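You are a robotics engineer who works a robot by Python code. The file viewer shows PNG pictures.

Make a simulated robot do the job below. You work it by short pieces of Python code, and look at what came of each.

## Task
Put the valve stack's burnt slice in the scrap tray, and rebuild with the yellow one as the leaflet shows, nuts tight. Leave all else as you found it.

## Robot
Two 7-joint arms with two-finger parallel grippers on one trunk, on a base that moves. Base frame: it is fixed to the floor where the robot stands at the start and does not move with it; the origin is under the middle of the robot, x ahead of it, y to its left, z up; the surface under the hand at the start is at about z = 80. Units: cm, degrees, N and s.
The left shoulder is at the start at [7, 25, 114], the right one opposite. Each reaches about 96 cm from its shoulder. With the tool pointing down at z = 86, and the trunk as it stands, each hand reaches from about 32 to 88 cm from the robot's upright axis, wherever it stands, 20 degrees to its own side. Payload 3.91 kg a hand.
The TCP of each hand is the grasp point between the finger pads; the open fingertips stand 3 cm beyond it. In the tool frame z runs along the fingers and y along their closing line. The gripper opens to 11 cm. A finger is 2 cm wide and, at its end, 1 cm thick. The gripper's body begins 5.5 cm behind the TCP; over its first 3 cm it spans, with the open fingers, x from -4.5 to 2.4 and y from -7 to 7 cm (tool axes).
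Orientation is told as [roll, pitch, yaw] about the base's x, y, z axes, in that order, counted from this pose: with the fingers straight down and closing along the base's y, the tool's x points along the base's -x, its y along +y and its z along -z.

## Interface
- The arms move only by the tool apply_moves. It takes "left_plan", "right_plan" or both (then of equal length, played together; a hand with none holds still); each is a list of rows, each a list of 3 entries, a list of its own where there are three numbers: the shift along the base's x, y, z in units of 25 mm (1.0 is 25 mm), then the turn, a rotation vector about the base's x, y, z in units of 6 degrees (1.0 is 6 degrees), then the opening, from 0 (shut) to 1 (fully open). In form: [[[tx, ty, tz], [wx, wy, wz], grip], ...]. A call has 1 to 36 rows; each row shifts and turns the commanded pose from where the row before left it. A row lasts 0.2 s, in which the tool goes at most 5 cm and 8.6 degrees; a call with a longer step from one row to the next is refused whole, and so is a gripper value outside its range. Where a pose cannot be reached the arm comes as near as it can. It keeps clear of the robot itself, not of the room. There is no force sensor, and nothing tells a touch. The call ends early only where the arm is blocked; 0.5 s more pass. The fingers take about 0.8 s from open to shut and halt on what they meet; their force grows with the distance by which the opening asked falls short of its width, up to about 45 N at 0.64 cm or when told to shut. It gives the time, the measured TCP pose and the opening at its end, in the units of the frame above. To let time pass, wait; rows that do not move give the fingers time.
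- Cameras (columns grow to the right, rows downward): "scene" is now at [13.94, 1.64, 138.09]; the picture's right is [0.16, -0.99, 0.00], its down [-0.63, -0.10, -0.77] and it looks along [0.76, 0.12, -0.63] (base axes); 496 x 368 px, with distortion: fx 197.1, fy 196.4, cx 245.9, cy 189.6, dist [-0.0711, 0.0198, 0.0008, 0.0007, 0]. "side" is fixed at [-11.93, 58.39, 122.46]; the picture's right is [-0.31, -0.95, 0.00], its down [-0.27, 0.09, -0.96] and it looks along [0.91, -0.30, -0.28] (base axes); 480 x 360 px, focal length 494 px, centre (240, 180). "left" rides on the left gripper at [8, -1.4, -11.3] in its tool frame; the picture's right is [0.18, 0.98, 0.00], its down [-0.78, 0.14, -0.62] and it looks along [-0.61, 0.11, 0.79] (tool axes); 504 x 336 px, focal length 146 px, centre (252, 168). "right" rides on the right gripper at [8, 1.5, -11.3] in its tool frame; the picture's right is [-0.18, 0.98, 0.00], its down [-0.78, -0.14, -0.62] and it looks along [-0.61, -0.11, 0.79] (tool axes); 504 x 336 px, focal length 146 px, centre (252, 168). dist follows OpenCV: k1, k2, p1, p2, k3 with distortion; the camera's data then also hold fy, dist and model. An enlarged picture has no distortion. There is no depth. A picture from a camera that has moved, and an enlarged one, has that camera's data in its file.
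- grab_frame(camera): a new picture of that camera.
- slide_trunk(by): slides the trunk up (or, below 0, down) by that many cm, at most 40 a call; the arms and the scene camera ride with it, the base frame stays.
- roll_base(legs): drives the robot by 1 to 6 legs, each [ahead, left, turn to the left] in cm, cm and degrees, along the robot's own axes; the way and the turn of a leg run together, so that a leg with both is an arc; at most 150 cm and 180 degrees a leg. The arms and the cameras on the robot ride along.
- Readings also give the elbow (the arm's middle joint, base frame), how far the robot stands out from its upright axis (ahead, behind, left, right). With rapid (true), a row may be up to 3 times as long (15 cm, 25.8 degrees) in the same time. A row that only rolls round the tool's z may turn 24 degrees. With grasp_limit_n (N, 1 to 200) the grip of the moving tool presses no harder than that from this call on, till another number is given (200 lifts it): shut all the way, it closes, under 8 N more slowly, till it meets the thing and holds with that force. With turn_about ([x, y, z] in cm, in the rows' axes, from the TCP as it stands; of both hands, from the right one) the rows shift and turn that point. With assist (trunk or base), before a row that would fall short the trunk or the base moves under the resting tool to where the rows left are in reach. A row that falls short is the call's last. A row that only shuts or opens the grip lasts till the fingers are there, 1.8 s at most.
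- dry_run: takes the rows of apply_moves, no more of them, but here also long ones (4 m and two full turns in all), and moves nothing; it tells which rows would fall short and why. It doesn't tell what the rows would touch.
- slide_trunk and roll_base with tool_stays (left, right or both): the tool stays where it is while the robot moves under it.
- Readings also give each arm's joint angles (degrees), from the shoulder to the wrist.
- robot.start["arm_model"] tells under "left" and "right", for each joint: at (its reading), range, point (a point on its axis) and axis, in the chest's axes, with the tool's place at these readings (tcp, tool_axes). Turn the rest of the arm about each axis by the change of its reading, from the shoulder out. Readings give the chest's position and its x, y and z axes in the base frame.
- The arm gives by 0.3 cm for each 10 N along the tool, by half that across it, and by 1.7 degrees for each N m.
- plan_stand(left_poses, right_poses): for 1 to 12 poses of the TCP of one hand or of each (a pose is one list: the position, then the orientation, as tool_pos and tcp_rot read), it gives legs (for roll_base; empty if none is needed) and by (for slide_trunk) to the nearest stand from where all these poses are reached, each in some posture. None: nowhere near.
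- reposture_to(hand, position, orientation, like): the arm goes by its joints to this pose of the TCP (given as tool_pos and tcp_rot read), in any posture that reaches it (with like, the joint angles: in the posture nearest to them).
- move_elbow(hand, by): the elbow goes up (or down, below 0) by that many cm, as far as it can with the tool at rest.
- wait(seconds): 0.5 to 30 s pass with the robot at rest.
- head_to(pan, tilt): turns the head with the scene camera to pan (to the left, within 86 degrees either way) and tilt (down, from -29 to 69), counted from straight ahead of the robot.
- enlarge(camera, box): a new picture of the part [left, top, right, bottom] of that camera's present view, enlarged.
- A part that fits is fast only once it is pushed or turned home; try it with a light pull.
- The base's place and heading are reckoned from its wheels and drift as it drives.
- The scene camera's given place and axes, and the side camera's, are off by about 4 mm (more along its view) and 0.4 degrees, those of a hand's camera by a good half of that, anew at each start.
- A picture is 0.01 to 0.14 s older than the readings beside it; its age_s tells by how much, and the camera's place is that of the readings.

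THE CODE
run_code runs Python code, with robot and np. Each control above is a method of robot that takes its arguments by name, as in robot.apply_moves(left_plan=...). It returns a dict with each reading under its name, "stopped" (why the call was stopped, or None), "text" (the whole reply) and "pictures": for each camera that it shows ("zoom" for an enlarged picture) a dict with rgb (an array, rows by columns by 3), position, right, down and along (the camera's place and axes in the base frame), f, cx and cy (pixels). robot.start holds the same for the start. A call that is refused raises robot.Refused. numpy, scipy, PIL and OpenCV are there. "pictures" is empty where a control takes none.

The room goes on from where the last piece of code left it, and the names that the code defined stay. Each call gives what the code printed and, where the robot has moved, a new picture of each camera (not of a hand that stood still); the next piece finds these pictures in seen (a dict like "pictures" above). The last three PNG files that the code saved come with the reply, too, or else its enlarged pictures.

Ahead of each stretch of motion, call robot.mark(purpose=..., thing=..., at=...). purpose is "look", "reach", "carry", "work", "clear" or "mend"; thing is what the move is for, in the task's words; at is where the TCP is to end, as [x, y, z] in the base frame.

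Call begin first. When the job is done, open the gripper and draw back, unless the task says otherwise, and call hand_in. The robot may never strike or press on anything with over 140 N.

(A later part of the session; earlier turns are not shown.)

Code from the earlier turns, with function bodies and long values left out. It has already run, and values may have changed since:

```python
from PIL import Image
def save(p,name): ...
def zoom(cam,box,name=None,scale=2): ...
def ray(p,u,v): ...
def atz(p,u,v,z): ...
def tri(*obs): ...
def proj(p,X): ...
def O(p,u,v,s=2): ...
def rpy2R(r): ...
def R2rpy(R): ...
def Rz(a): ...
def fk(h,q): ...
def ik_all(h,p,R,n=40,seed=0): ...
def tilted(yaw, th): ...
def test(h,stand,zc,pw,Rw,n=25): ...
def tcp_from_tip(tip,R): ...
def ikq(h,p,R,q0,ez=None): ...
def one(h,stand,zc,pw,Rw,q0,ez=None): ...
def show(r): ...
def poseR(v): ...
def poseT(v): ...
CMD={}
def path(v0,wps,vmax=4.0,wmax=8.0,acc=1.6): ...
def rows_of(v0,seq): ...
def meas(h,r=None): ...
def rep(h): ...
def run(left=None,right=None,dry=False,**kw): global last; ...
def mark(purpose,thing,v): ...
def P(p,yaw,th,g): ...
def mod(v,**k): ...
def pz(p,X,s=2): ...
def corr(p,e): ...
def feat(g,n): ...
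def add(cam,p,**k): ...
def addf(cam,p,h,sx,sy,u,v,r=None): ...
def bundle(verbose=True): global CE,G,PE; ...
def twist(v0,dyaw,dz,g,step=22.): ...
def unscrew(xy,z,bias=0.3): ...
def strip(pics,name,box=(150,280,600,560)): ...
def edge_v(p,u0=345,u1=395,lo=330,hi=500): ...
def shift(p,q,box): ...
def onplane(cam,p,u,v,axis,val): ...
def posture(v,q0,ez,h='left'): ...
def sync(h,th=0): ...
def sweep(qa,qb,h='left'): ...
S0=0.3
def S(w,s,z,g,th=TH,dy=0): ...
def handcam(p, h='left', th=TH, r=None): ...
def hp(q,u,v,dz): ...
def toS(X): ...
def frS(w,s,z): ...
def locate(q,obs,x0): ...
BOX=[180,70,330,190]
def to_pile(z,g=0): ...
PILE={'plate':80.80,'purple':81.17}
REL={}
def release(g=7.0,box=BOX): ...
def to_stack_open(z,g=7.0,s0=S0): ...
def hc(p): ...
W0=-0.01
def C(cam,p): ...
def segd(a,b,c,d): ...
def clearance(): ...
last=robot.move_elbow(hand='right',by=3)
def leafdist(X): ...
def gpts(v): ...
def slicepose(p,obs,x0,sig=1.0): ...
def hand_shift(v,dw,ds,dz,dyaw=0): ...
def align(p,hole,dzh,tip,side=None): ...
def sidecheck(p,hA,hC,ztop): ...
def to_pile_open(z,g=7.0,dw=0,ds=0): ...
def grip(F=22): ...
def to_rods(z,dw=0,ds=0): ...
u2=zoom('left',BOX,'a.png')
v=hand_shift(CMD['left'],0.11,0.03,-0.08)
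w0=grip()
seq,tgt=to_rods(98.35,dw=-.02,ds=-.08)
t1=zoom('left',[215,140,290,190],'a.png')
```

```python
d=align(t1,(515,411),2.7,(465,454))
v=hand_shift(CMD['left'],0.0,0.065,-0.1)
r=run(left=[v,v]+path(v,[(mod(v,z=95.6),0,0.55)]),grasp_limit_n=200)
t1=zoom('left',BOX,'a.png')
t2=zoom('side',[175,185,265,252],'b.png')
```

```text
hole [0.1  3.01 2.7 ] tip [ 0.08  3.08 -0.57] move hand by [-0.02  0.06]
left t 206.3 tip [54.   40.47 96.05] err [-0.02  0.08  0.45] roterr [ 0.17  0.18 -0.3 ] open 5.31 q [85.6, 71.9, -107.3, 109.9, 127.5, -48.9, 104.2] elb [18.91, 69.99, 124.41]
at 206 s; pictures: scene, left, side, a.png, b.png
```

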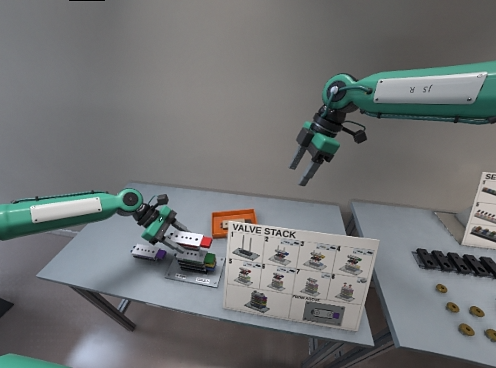

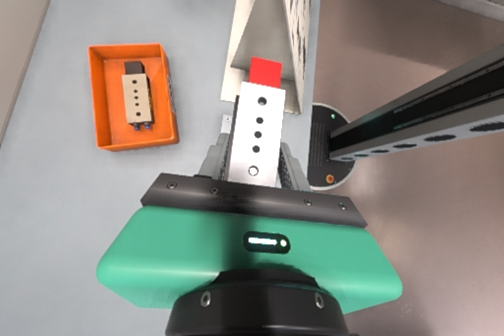

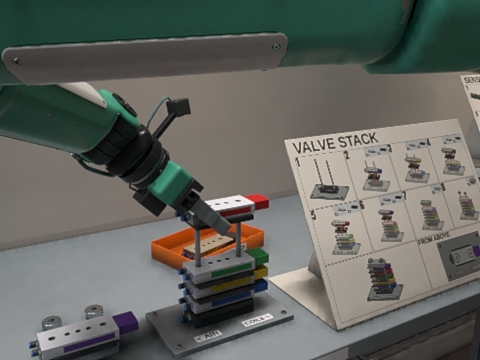

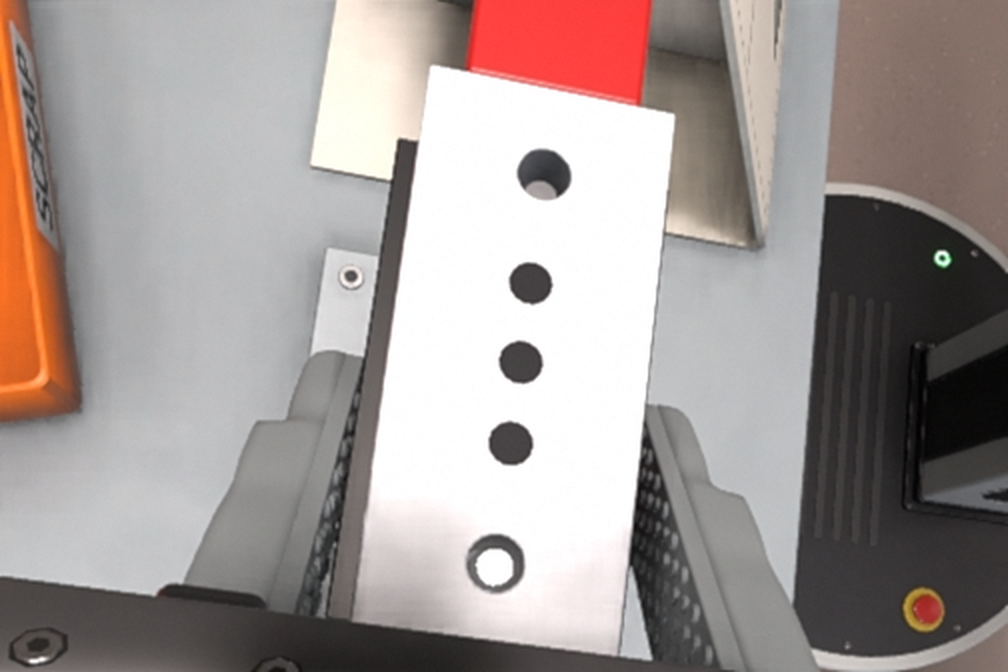

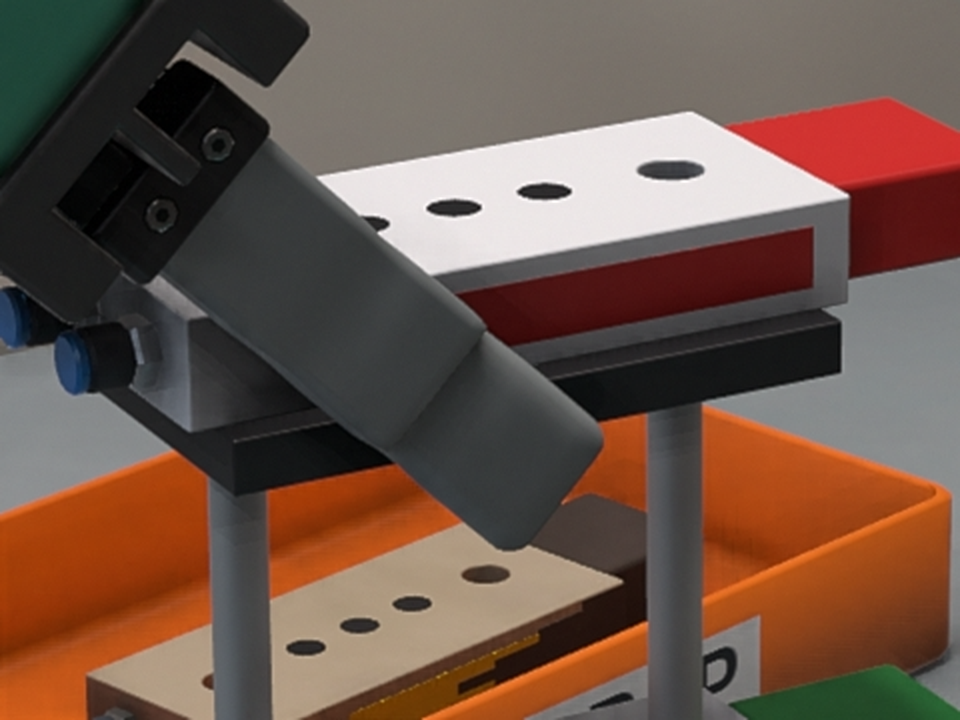

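```python
print(last['text'])
last=robot.wait(seconds=0.5); rep('left')
t2=zoom('side',[175,185,265,252],'b.png')
```

```text
time_s: 206.3
left_tool_pos: [53.59, 42.54, 98.18]
left_tcp_rot: [0.2, 44.8, 101.4]
left_opening: 5.31
left_joint angles: [85.6, 71.9, -107.3, 109.9, 127.5, -48.9, 104.2]
left_elbow: [18.91, 69.99, 124.41]
right_tool_pos: [71.16, 11.01, 122.21]
right_tcp_rot: [-0.1, -19.6, 118.7]
right_opening: 6.75
right_joint angles: [124.7, 24.9, -120.0, 89.3, -41.1, 67.6, 121.0]
right_elbow: [56.79, -27.09, 146.38]
left joints allow a turn about the tool's z of: [280.0, -70.0]
trunk travel left (down, up): [-69.5, 24.5]
robot x, y, heading: [11.07, 4.3, 11.9]
stands out: [67.8, 29.0, 70.2, 48.6]
chest position: [11.69, 4.67, 126.2]
chest axes: [[0.9783, 0.2074, -0.0034], [-0.2074, 0.9783, -0.0009], [0.0031, 0.0016, 1.0]]
head pan, tilt: [9.2, 39.2]
left t 206.8 tip [53.99 40.46 96.05] err [-0.02  0.08  0.45] roterr [ 0.15  0.25 -0.37] open 5.31 q [85.7, 71.8, -107.3, 109.9, 127.5, -49.0, 104.3] elb [19.27, 69.97, 124.57]
at 207 s; pictures: scene, side, b.png
```

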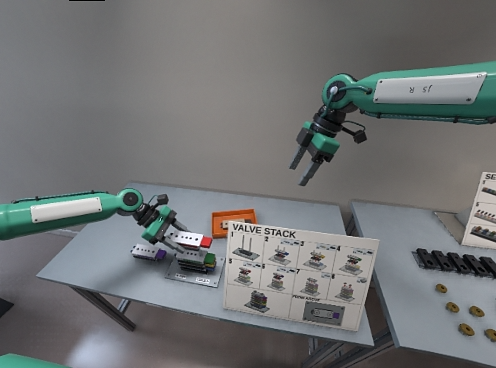

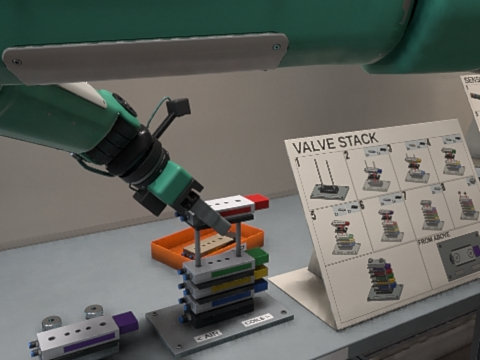

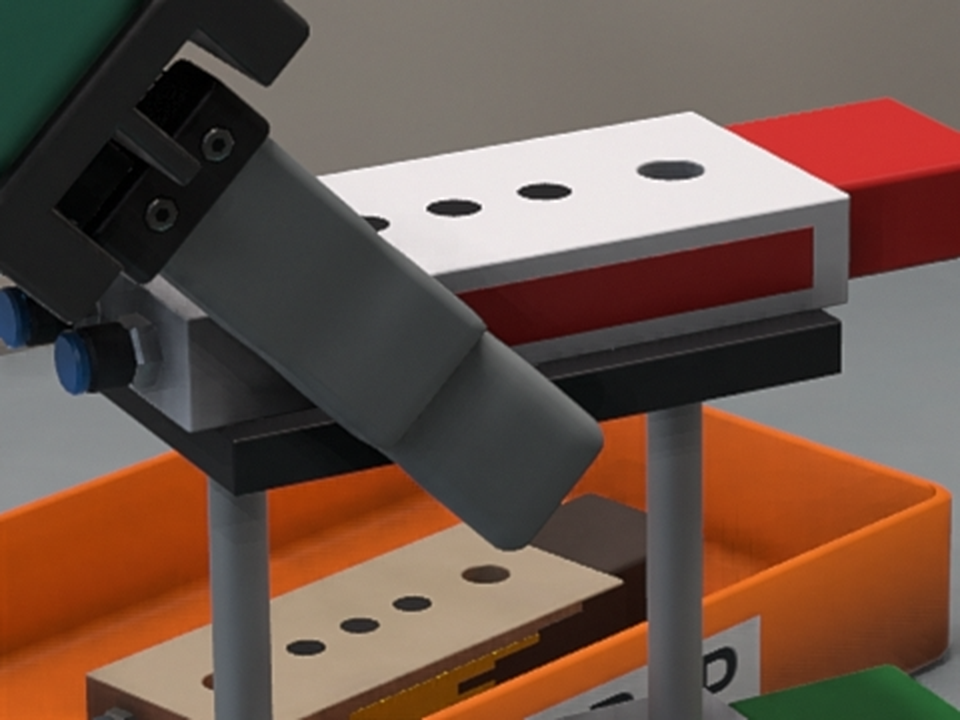

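```python
v=CMD['left']; v2=hand_shift(v,-0.04,-0.03,-1.5)
r=run(left=path(v,[(v2,0,0.6)]))
t3=zoom('left',BOX); print(shift(t1,t3,(480,250,580,400)))
if meas('left')[0][2]-v2[2]<0.5:
    tgt=mod(v2,z=89.33)
    r=run(left=path(v2,[(mod(tgt,dz=.8),.3,1.2),(tgt,0,0.45)],acc=.5))
t1=zoom('left',BOX,'a.png')
t2=zoom('side',[165,225,285,315],'b.png')
```

```text
left t 207.7 tip [53.89 40.33 94.24] err [-0.09 -0.02  0.14] roterr [ 0.04  0.3  -0.34] open 5.31 q [83.7, 71.2, -107.5, 109.1, 127.5, -47.4, 102.7] elb [19.29, 69.78, 124.23] 
(-1, -1, 1.0)
left t 209.2 tip [54.02 40.28 89.5 ] err [ 0.04 -0.07  0.17] roterr [ 0.04  0.3  -0.34] open 5.31 q [81.5, 68.7, -111.4, 106.0, 129.7, -43.3, 97.2] elb [20.79, 69.23, 122.42]
at 209 s; pictures: scene, left, side, a.png, b.png
```

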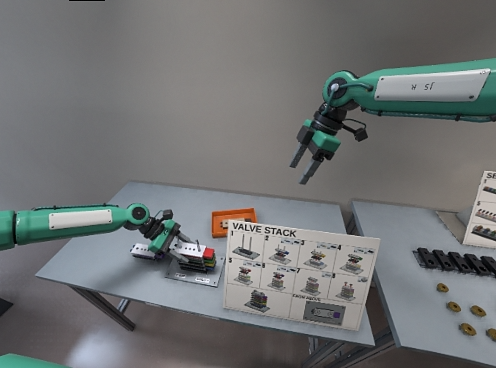

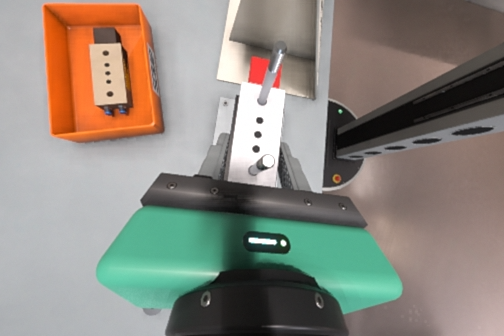

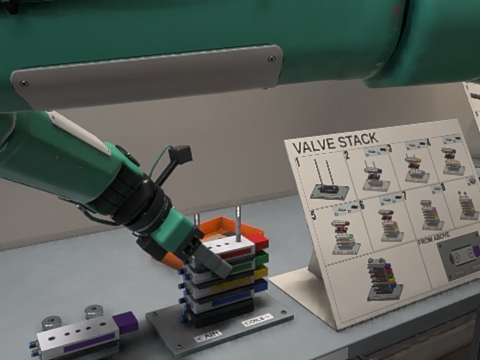

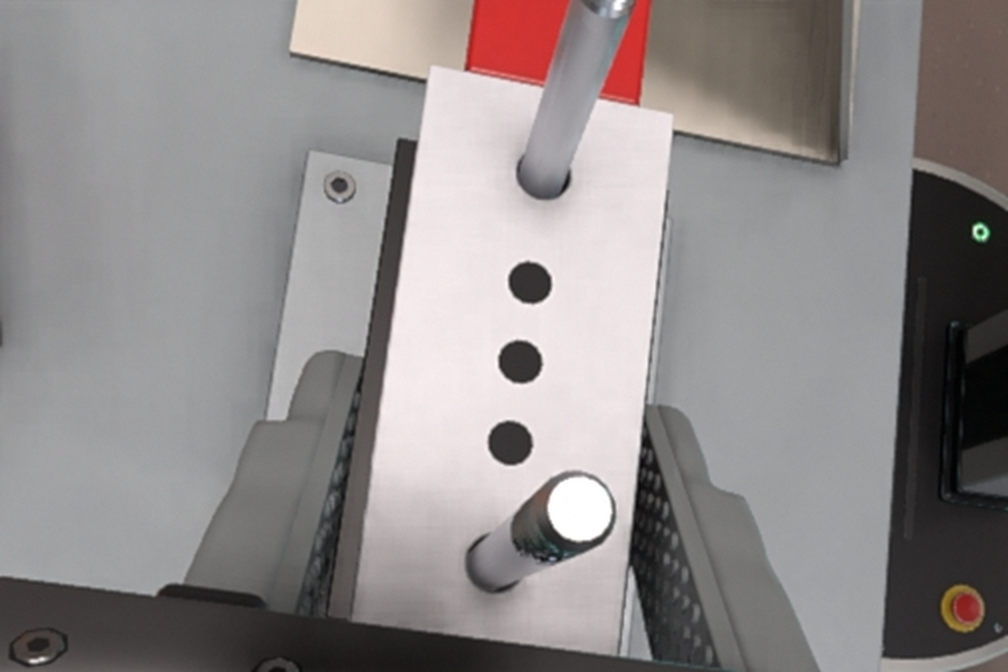

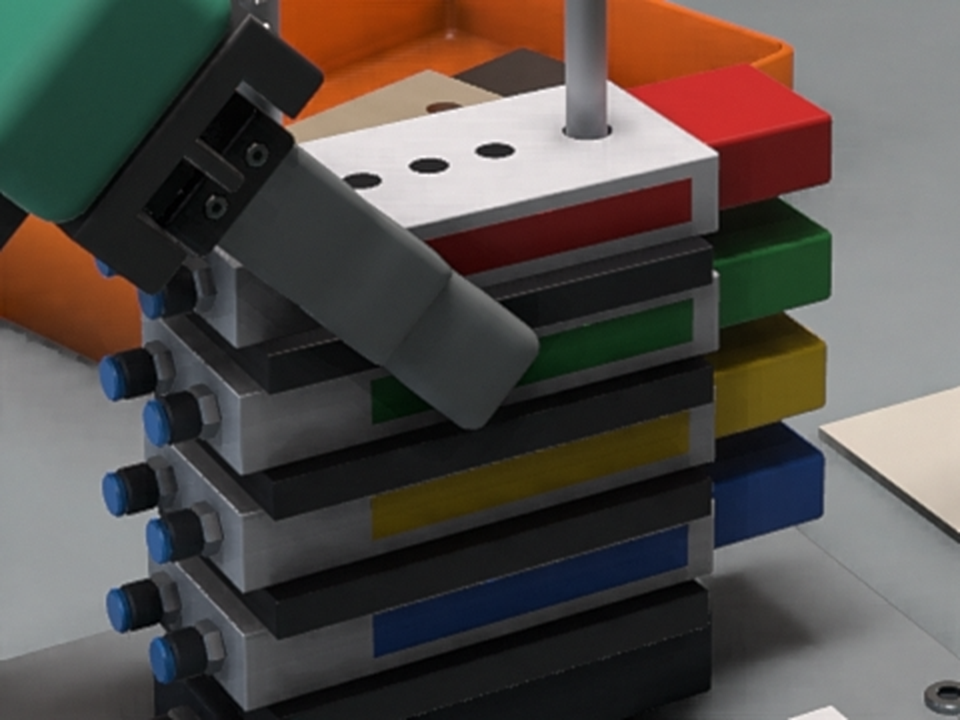

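```python
mark('clear','red slice with its gasket',CMD['left'])
u1=release(g=7.0)
seq,tgt=to_pile_open(PILE['purple']-.1,dw=.12,ds=0.0)
mark('reach','purple slice with its gasket',tgt)
r=run(left=seq)
u2=zoom('left',BOX,'a.png'); print(shift(REL['purple'],u2,(480,160,580,400)))
u3=zoom('side',[15,265,145,360],'b.png')
```

```text
left t 210.1 tip [54.03 40.23 89.51] err [ 0.04 -0.11  0.18] roterr [ 0.04  0.3  -0.24] open 5.36 q [81.5, 68.7, -111.4, 106.1, 129.6, -43.2, 97.4] elb [20.79, 69.23, 122.42] 
left t 210.6 tip [53.97 40.15 89.53] err [-0.01 -0.19  0.2 ] roterr [ 0.08  0.09 -0.23] open 7.01 q [81.4, 68.8, -111.3, 106.1, 129.5, -43.1, 97.3] elb [21.08, 69.3, 122.75] 
left t 213.3 tip [51.44 61.35 81.09] err [0.03 0.04 0.02] roterr [-0.11  0.05 -0.23] open 7.01 q [70.3, 69.4, -109.4, 72.1, 147.9, -63.1, 61.5] elb [19.82, 69.46, 120.01] 
(10, -4, 0.85)
at 213 s; pictures: scene, left, side, a.png, b.png
```

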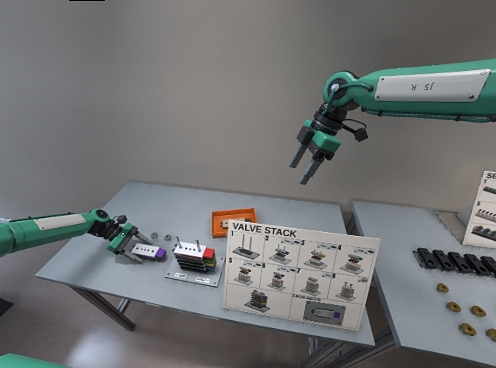

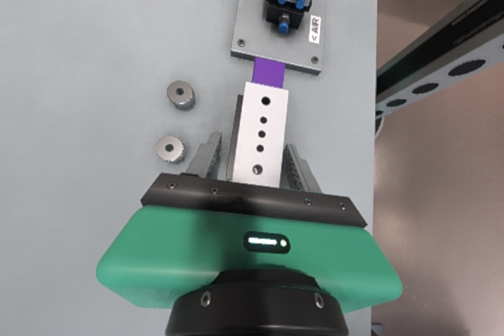

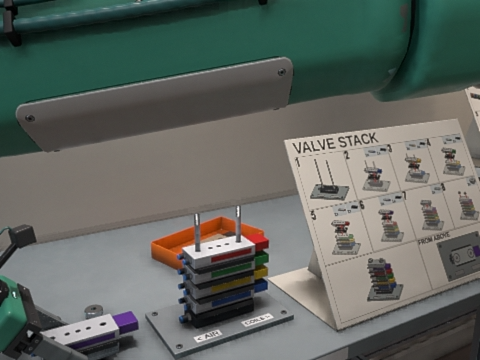

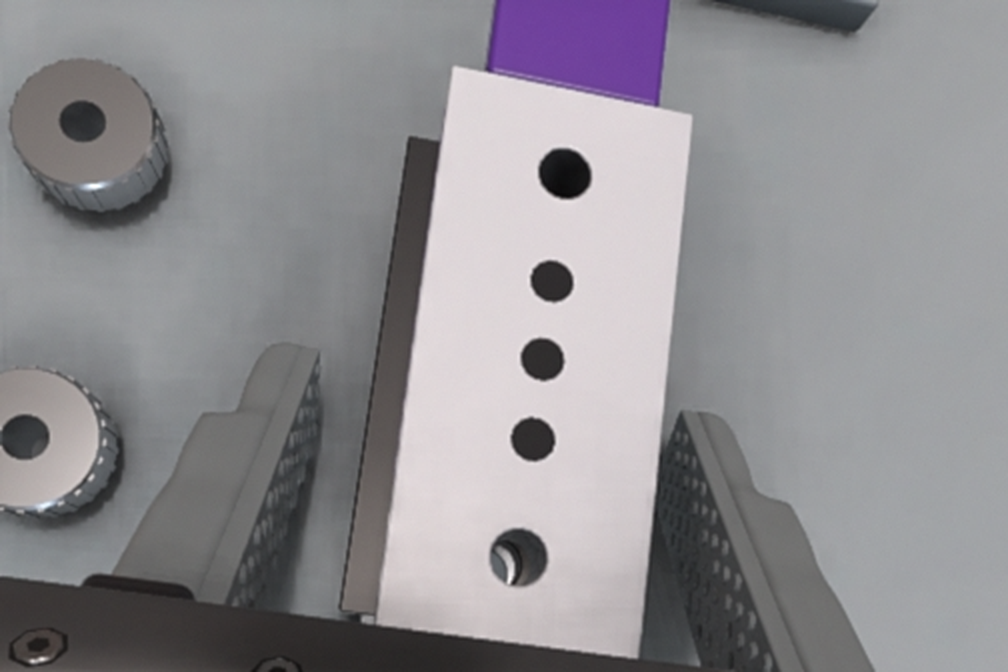

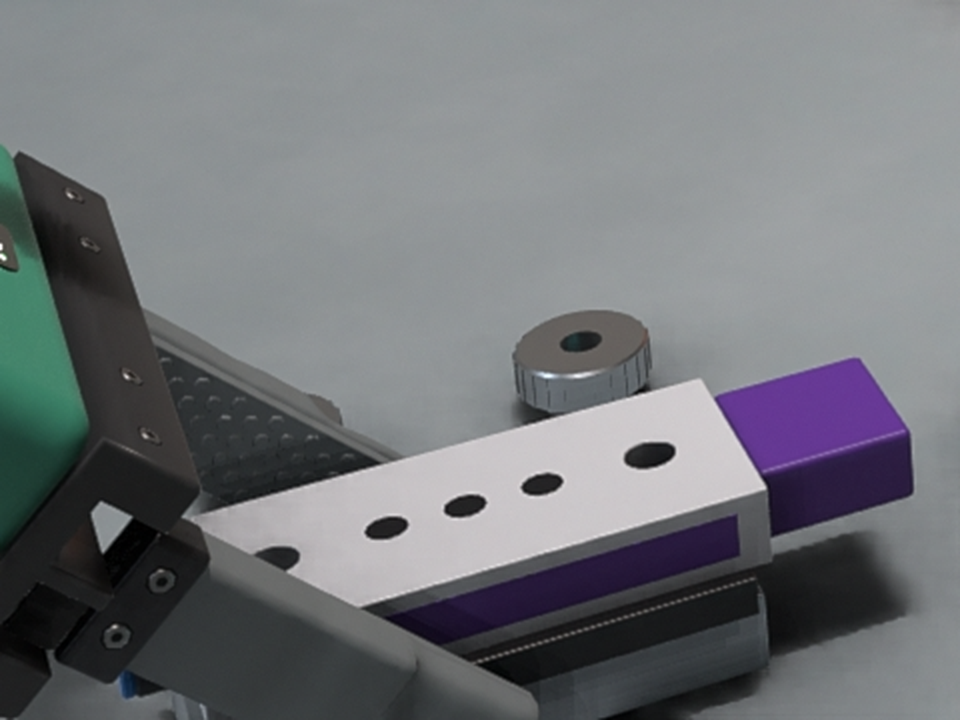

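```python
print('gasket now',hp(hc(u2),409,137,1.13),hp(hc(u2),342,609,1.13),'nominal',hp(hc(w0),398,139,1.13),hp(hc(w0),330,612,1.13))
print('slice now',hp(hc(u2),565,173,2.73),hp(hc(u2),519,558,2.73),'nominal',hp(hc(w0),545,174,2.73),hp(hc(w0),496,561,2.73))
vlow=hand_shift(CMD['left'],-0.24,0,0); vhi=mod(vlow,dz=2.2,g=5.6)
mark('mend','purple slice',vhi)
r=run(left=path(CMD['left'],[(mod(vhi,g=7),0,1.2)]))
u3=zoom('left',BOX,'a.png')
u4=zoom('side',[15,265,145,360],'b.png')
```

```text
gasket now [ 2.64 -5.05  1.13] [2.52 4.04 1.13] nominal [ 2.84 -4.96  1.13] [2.72 4.12 1.13]
slice now [-0.21 -3.93  2.73] [-0.28  2.87  2.73] nominal [ 0.13 -3.84  2.73] [0.09 2.97 2.73]
left t 214.3 tip [51.12 61.13 83.55] err [-0.06 -0.13  0.28] roterr [ 0.11 -0.05 -0.08] open 7.01 q [72.5, 72.0, -108.8, 75.6, 145.7, -63.7, 64.5] elb [18.09, 69.81, 120.9]
at 214 s; pictures: scene, left, side, a.png, b.png
```

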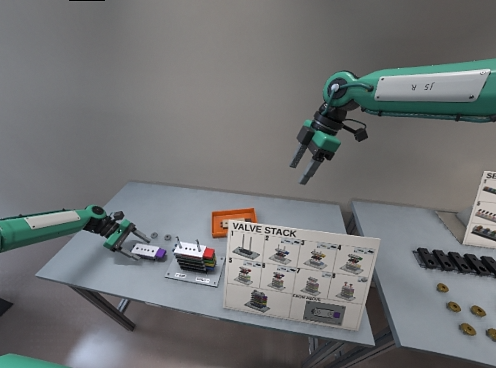

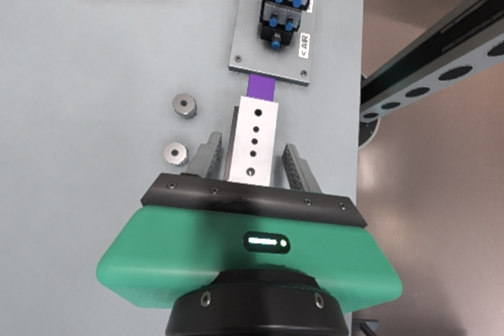

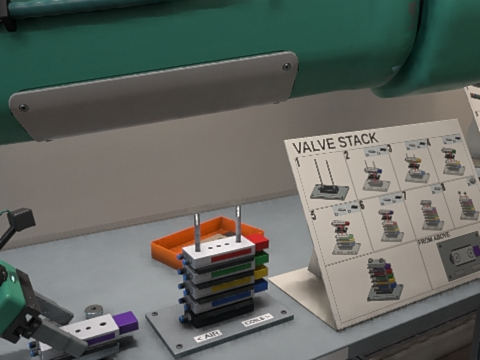

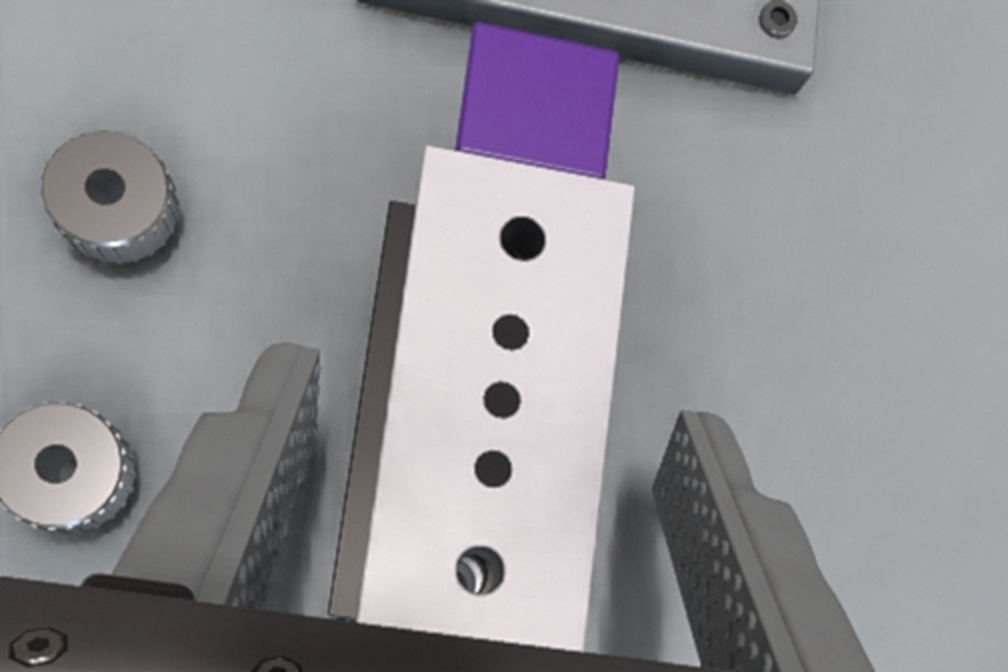

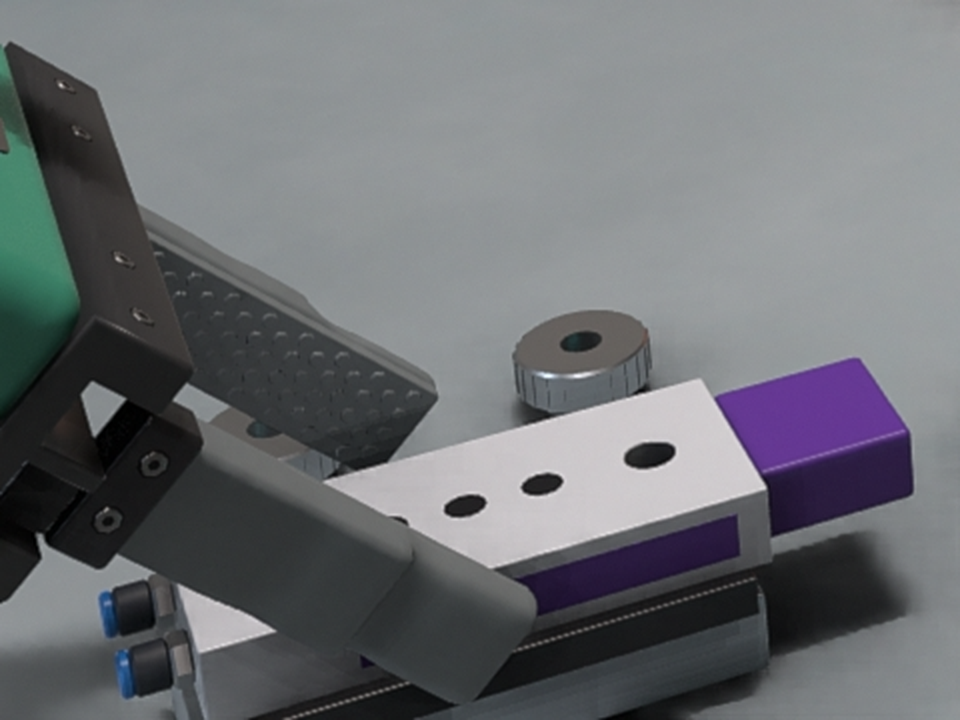

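```python
xp=slicepose(u3,dict(hC=(523,238),p1=(511,332),p0=(502,400),p2=(493,469),hA=(480,570),CB=(426,146),CF=(634,186)),[0,-.5,.4])
print('gasket',hp(hc(u3),390,201,xp[2]-1.6),hp(hc(u3),329,613,xp[2]-1.6))
```

```text
part [ 0.1  -0.5   0.28  0.19  0.04  0.42] rms 0.4
gasket [ 2.99 -5.05 -1.32] [ 2.9   4.09 -1.32]
at 214 s; pictures: none, as the robot has not moved
```

```python
v=hand_shift(CMD['left'],0.15,0.03,-0.2); v[5]=5.2
r=run(left=[v,v])
r=run(left=[mod(v,g=0)],grasp_limit_n=6)
u3=zoom('left',BOX,'a.png')
```

```text
left t 215.2 tip [51.31 61.32 83.29] err [-0.01  0.01  0.22] roterr [-0.22  0.1  -0.2 ] open 5.99 q [72.1, 71.5, -108.7, 74.8, 146.0, -64.0, 64.2] elb [18.52, 69.64, 120.52] 
left t 216.6 tip [51.23 61.25 83.36] err [-0.09 -0.07  0.29] roterr [-0.13  0.12 -0.2 ] open 4.38 q [72.1, 71.5, -108.6, 75.0, 145.7, -63.8, 64.4] elb [18.52, 69.64, 120.52]
at 217 s; pictures: scene, left, side, a.png
```

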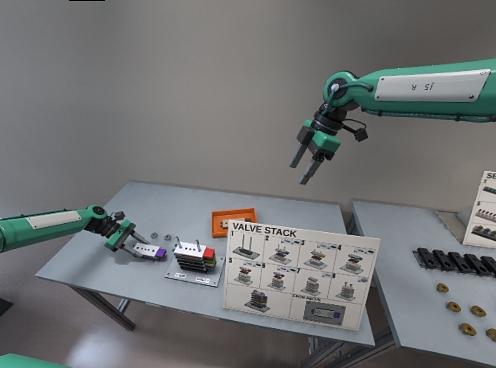

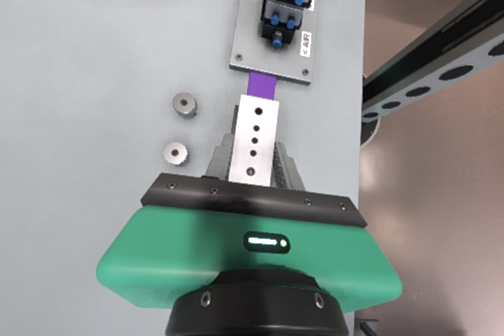

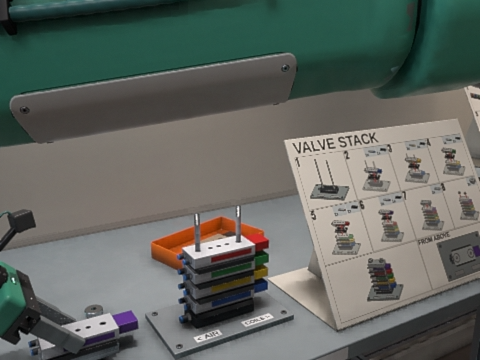

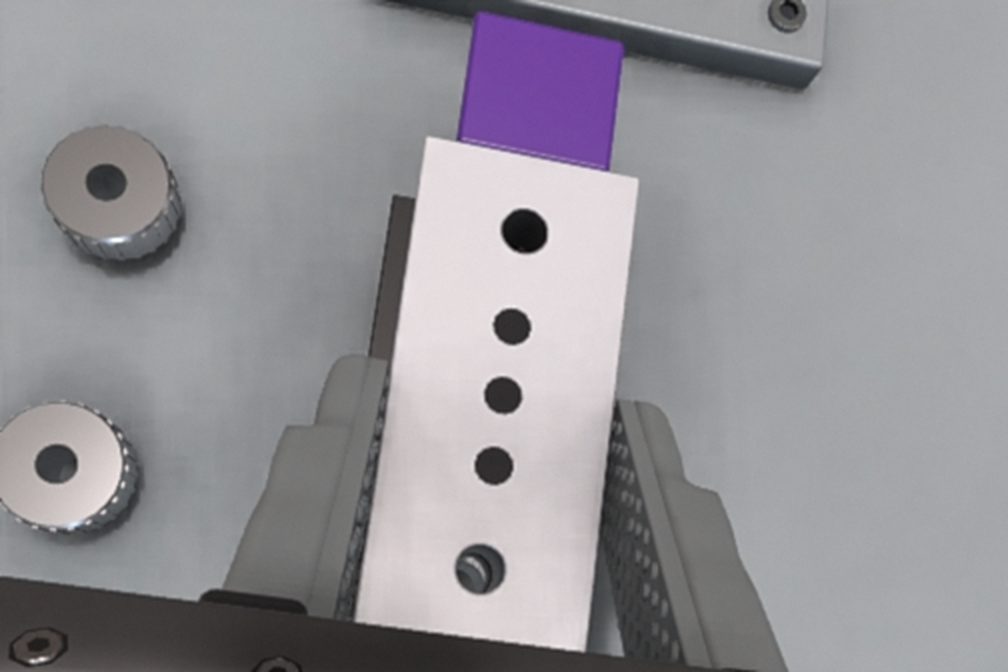

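```python
xp=slicepose(u3,dict(hC=(524,231),p1=(512,326),p0=(503,395),p2=(494,465),hA=(480,569),CB=(427,137),CF=(639,179)),[0,-.5,.4])
print('gasket',hp(hc(u3),393,195,xp[2]-1.6),hp(hc(u3),369,355,xp[2]-1.6))
xr=slicepose(w0,dict(hC=(544,173),p1=(530,282),p0=(520,361),p2=(510,442),hA=(494,562),CB=(431,65),CF=(674,114)),[0,-.5,2.7])
print('red gasket',hp(hc(w0),398,139,xr[2]-1.6),hp(hc(w0),330,612,xr[2]-1.6))
u5=zoom('left',[225,150,275,190],'a.png')
```

```text
part [ 0.13 -0.49  0.63  0.67  0.15  0.12] rms 0.38
gasket [ 2.92 -5.01 -0.97] [ 2.89 -1.38 -0.97]
part [ 0.14 -0.42  2.79  0.5   0.34  0.28] rms 0.42
red gasket [ 2.83 -4.93  1.19] [2.71 4.13 1.19]
at 217 s; pictures: a.png
```

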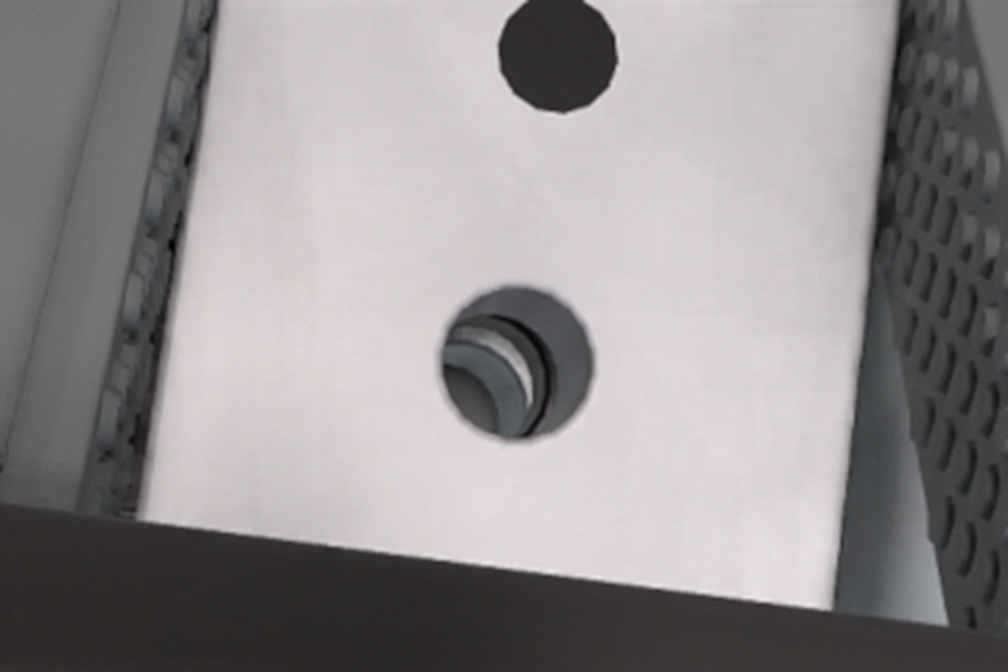

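```python
v=hand_shift(CMD['left'],0.08,0,0)
r=run(left=[v,v])
u3=zoom('left',BOX,'c.png')
v=mod(v,g=6.6)
r=run(left=[v])
tgt=mod(hand_shift(v,-0.03,0,0),z=81.07)
mark('reach','purple slice with its gasket',tgt)
r=run(left=path(v,[(tgt,0,1.0)]))
u2=zoom('left',BOX,'a.png')
```

```text
left t 217.0 tip [51.24 61.24 83.37] err [-0.16 -0.09  0.3 ] roterr [-0.13  0.12 -0.2 ] open 4.38 q [72.1, 71.5, -108.6, 75.1, 145.7, -63.8, 64.4] elb [18.52, 69.64, 120.52] 
left t 217.6 tip [51.29 61.21 83.21] err [-0.11 -0.12  0.14] roterr [-0.14  0.19 -0.27] open 6.55 q [72.0, 71.4, -108.5, 74.7, 145.8, -64.0, 64.3] elb [18.57, 69.82, 120.42] 
left t 218.5 tip [51.44 61.29 81.31] err [ 0.07 -0.04  0.24] roterr [-0.03  0.14 -0.3 ] open 6.55 q [69.4, 69.6, -108.0, 72.3, 147.1, -63.3, 62.1] elb [19.42, 69.51, 119.35]
at 219 s; pictures: scene, left, side, c.png, a.png
```

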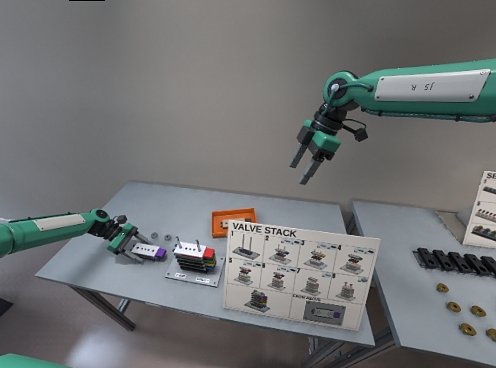

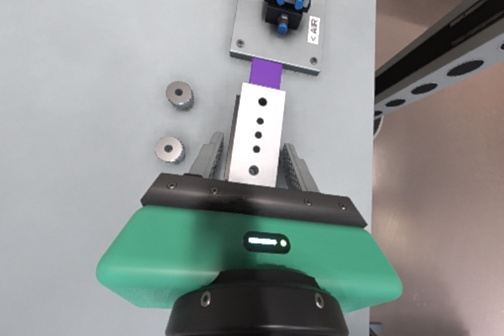

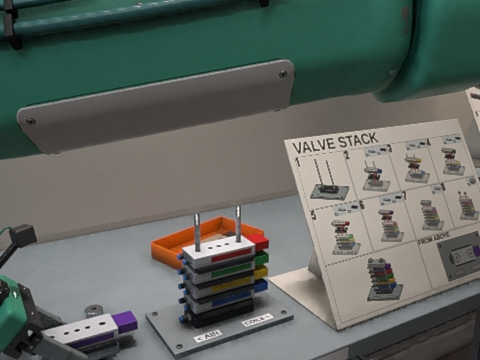

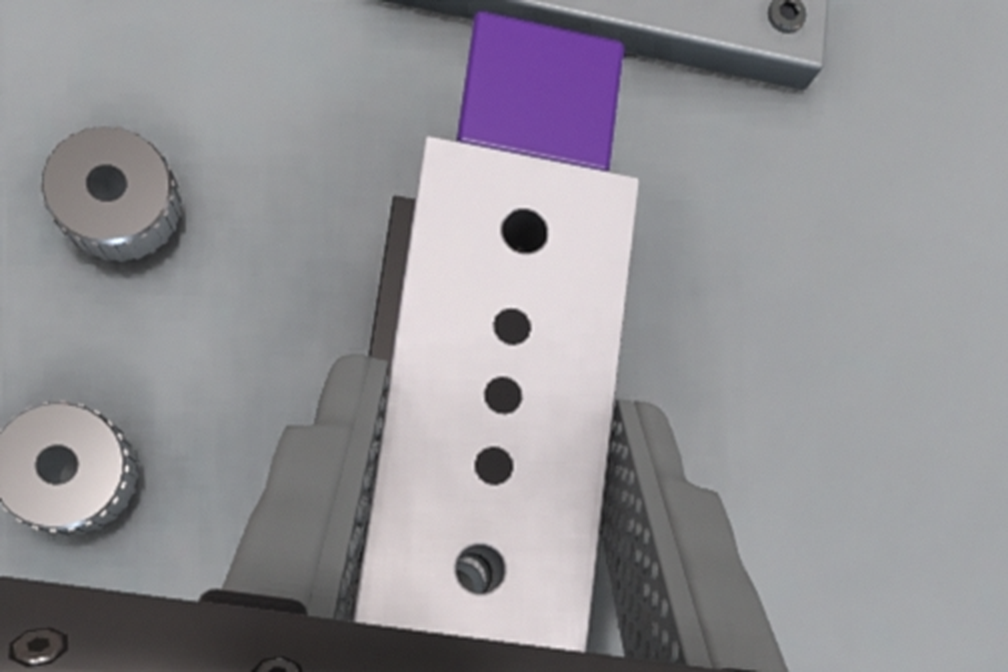

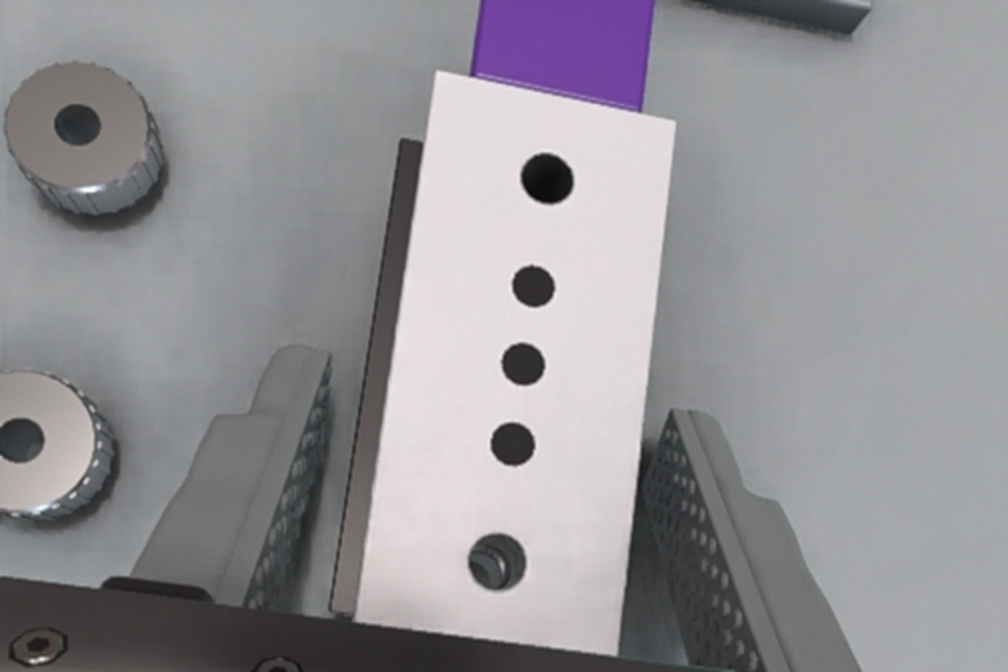

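```python
v=hand_shift(CMD['left'],-0.03,0,-0.1)
mark('carry','purple slice with its gasket',S(W0,S0,91.75,0))
run(left=[v]); w0=grip()
if 5.2<last['left_opening']<5.45:
    seq,tgt=to_rods(98.35,dw=-.02,ds=-.04)
    r=run(left=seq)
t1=zoom('left',[215,140,290,190],'a.png')
t2=zoom('side',[175,168,265,235],'b.png')
t3=zoom('left',BOX,'c.png')
```

```text
left t 218.9 tip [51.38 61.35 80.93] err [ 0.03  0.04 -0.04] roterr [ 0.08  0.09 -0.13] open 6.55 q [69.2, 69.5, -108.0, 72.0, 147.2, -63.3, 61.9] elb [19.42, 69.51, 119.35] 
left t 220.7 tip [51.37 61.34 80.92] err [ 0.02  0.03 -0.05] roterr [-0.18 -0.11 -0.08] open 5.38 q [69.0, 69.5, -107.8, 71.9, 147.4, -63.4, 61.6] elb [19.53, 69.38, 119.48] 
left t 221.2 tip [51.37 61.34 80.92] err [ 0.02  0.03 -0.05] roterr [-0.18 -0.11 -0.08] open 5.34 q [69.0, 69.5, -107.8, 71.9, 147.4, -63.4, 61.6] elb [19.53, 69.38, 119.48] 
left t 225.0 tip [54.01 40.25 98.53] err [-0.01 -0.11  0.18] roterr [-0.13  0.12 -0.1 ] open 5.34 q [86.9, 73.2, -104.7, 111.7, 127.0, -51.3, 107.3] elb [18.02, 69.79, 124.94]
at 225 s; pictures: scene, left, side, a.png, b.png, c.png
```

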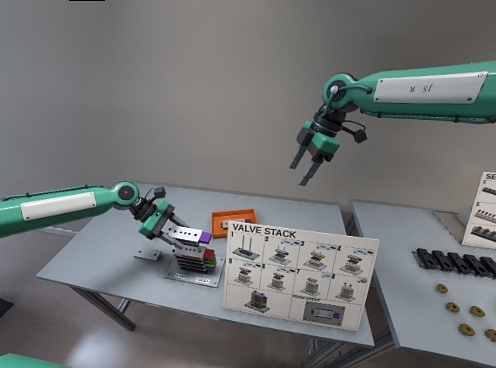

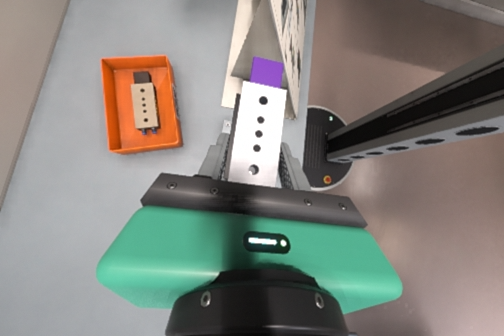

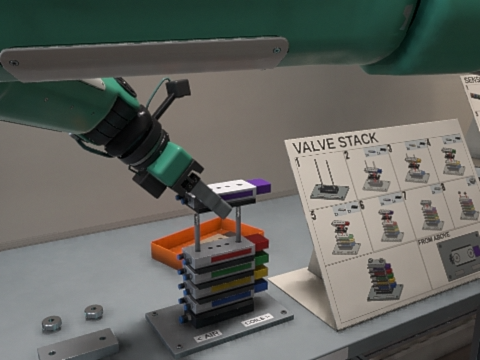

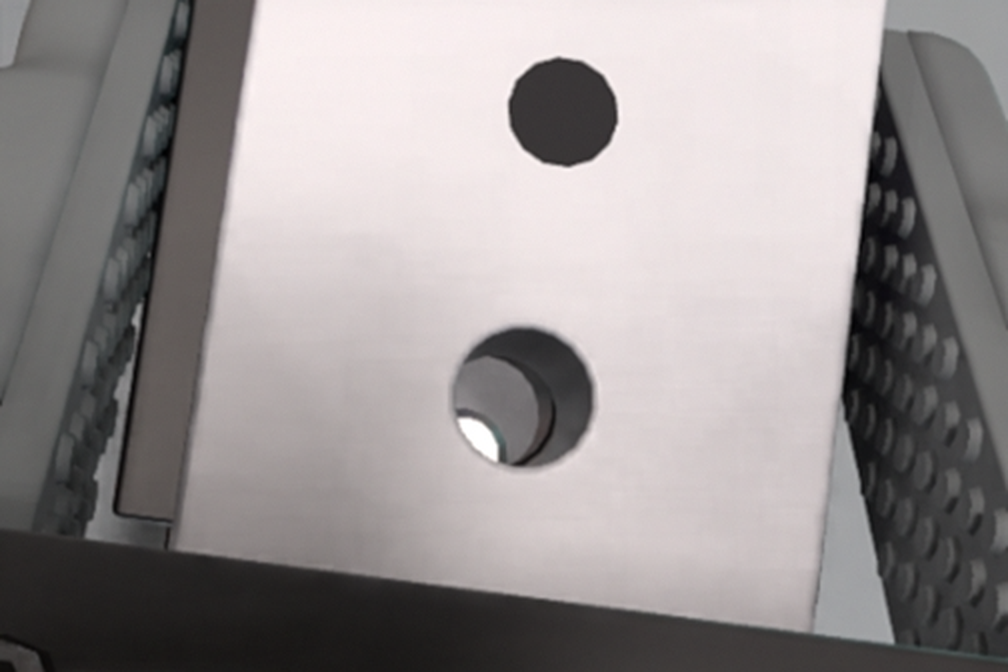

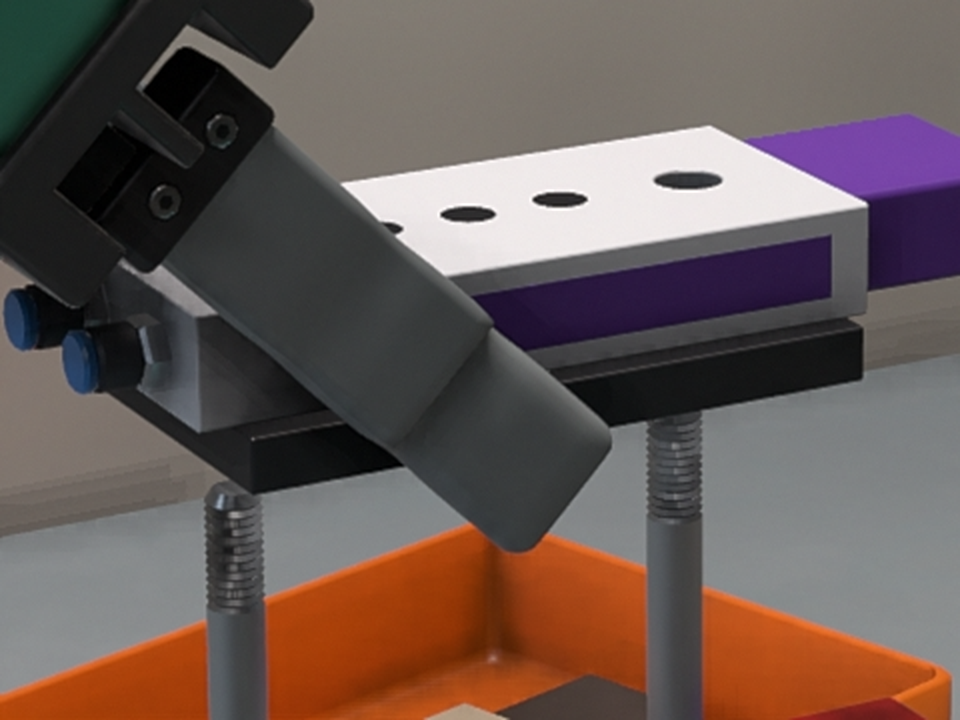

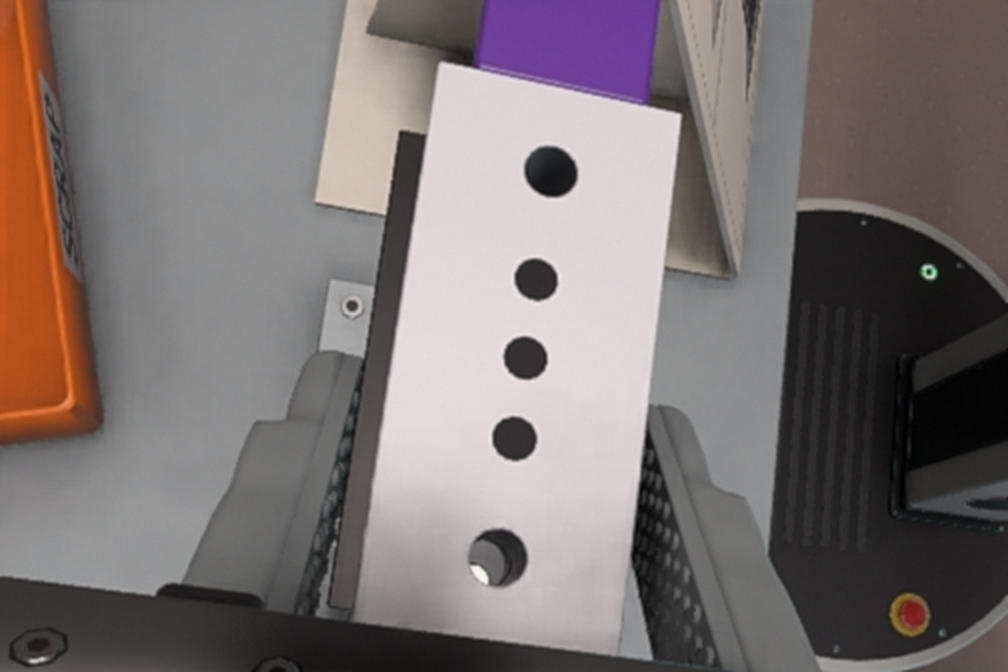

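```python
d=align(t1,(523,396),2.73,(463,453))
v=hand_shift(CMD['left'],0.03,0.21,-0.1)
r=run(left=[v,v,v],grasp_limit_n=200)
t1=zoom('left',[215,140,290,190],'a.png')
t2=zoom('side',[175,168,265,235],'b.png')
```

```text
hole [0.06 2.91 2.73] tip [ 0.1   3.08 -0.52] move hand by [0.04 0.17]
left t 225.6 tip [53.97 40.5  98.44] err [-0.04 -0.07  0.19] roterr [-0.03  0.14 -0.1 ] open 5.34 q [86.8, 73.4, -104.7, 111.5, 127.1, -51.5, 106.9] elb [18.14, 70.21, 125.05]
at 226 s; pictures: scene, side, a.png, b.png
```

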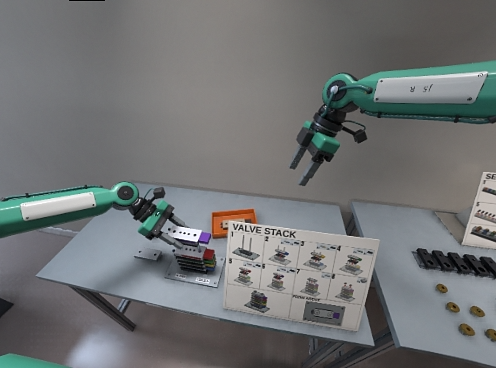

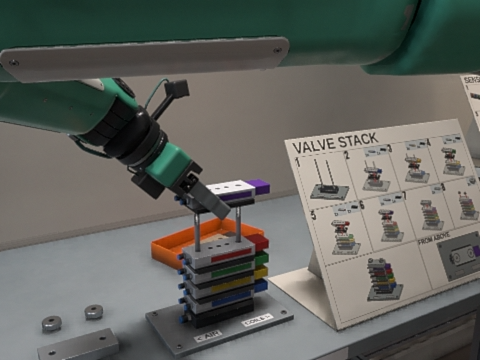

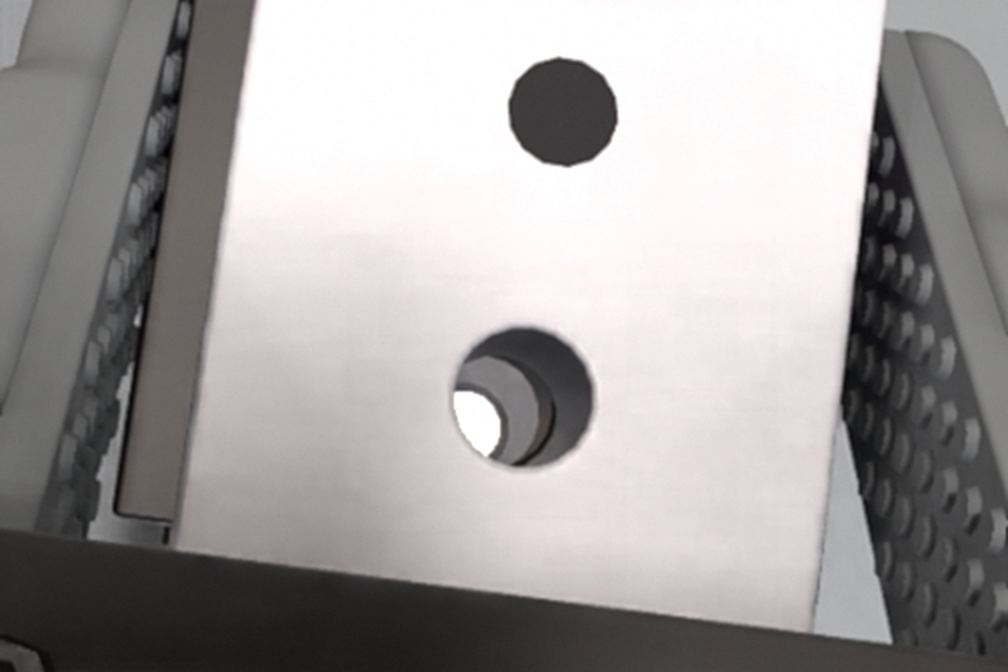

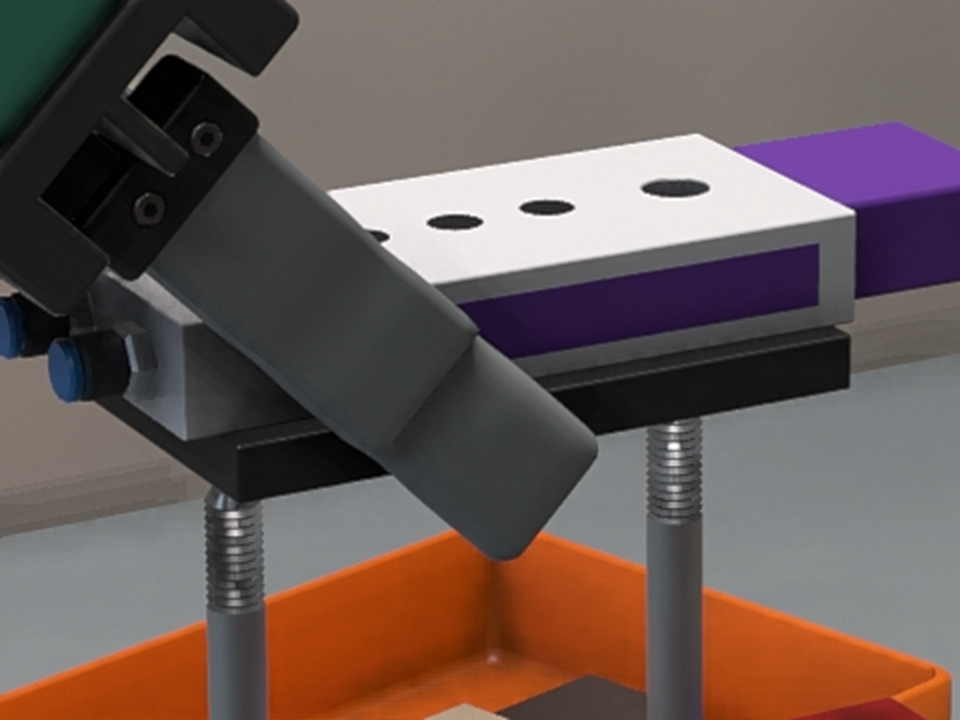

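```python
v=CMD['left']
r=run(left=path(v,[(mod(v,z=95.8),0,0.45)]))
t1=zoom('left',BOX,'a.png')
t2=zoom('side',[175,185,265,252],'b.png')
```

```text
left t 227.3 tip [53.99 40.61 95.91] err [-0.01  0.04  0.11] roterr [-0.03  0.14 -0.2 ] open 5.34 q [83.7, 72.3, -105.1, 109.9, 127.0, -49.4, 104.4] elb [18.76, 69.98, 123.93]
at 227 s; pictures: scene, left, side, a.png, b.png
```

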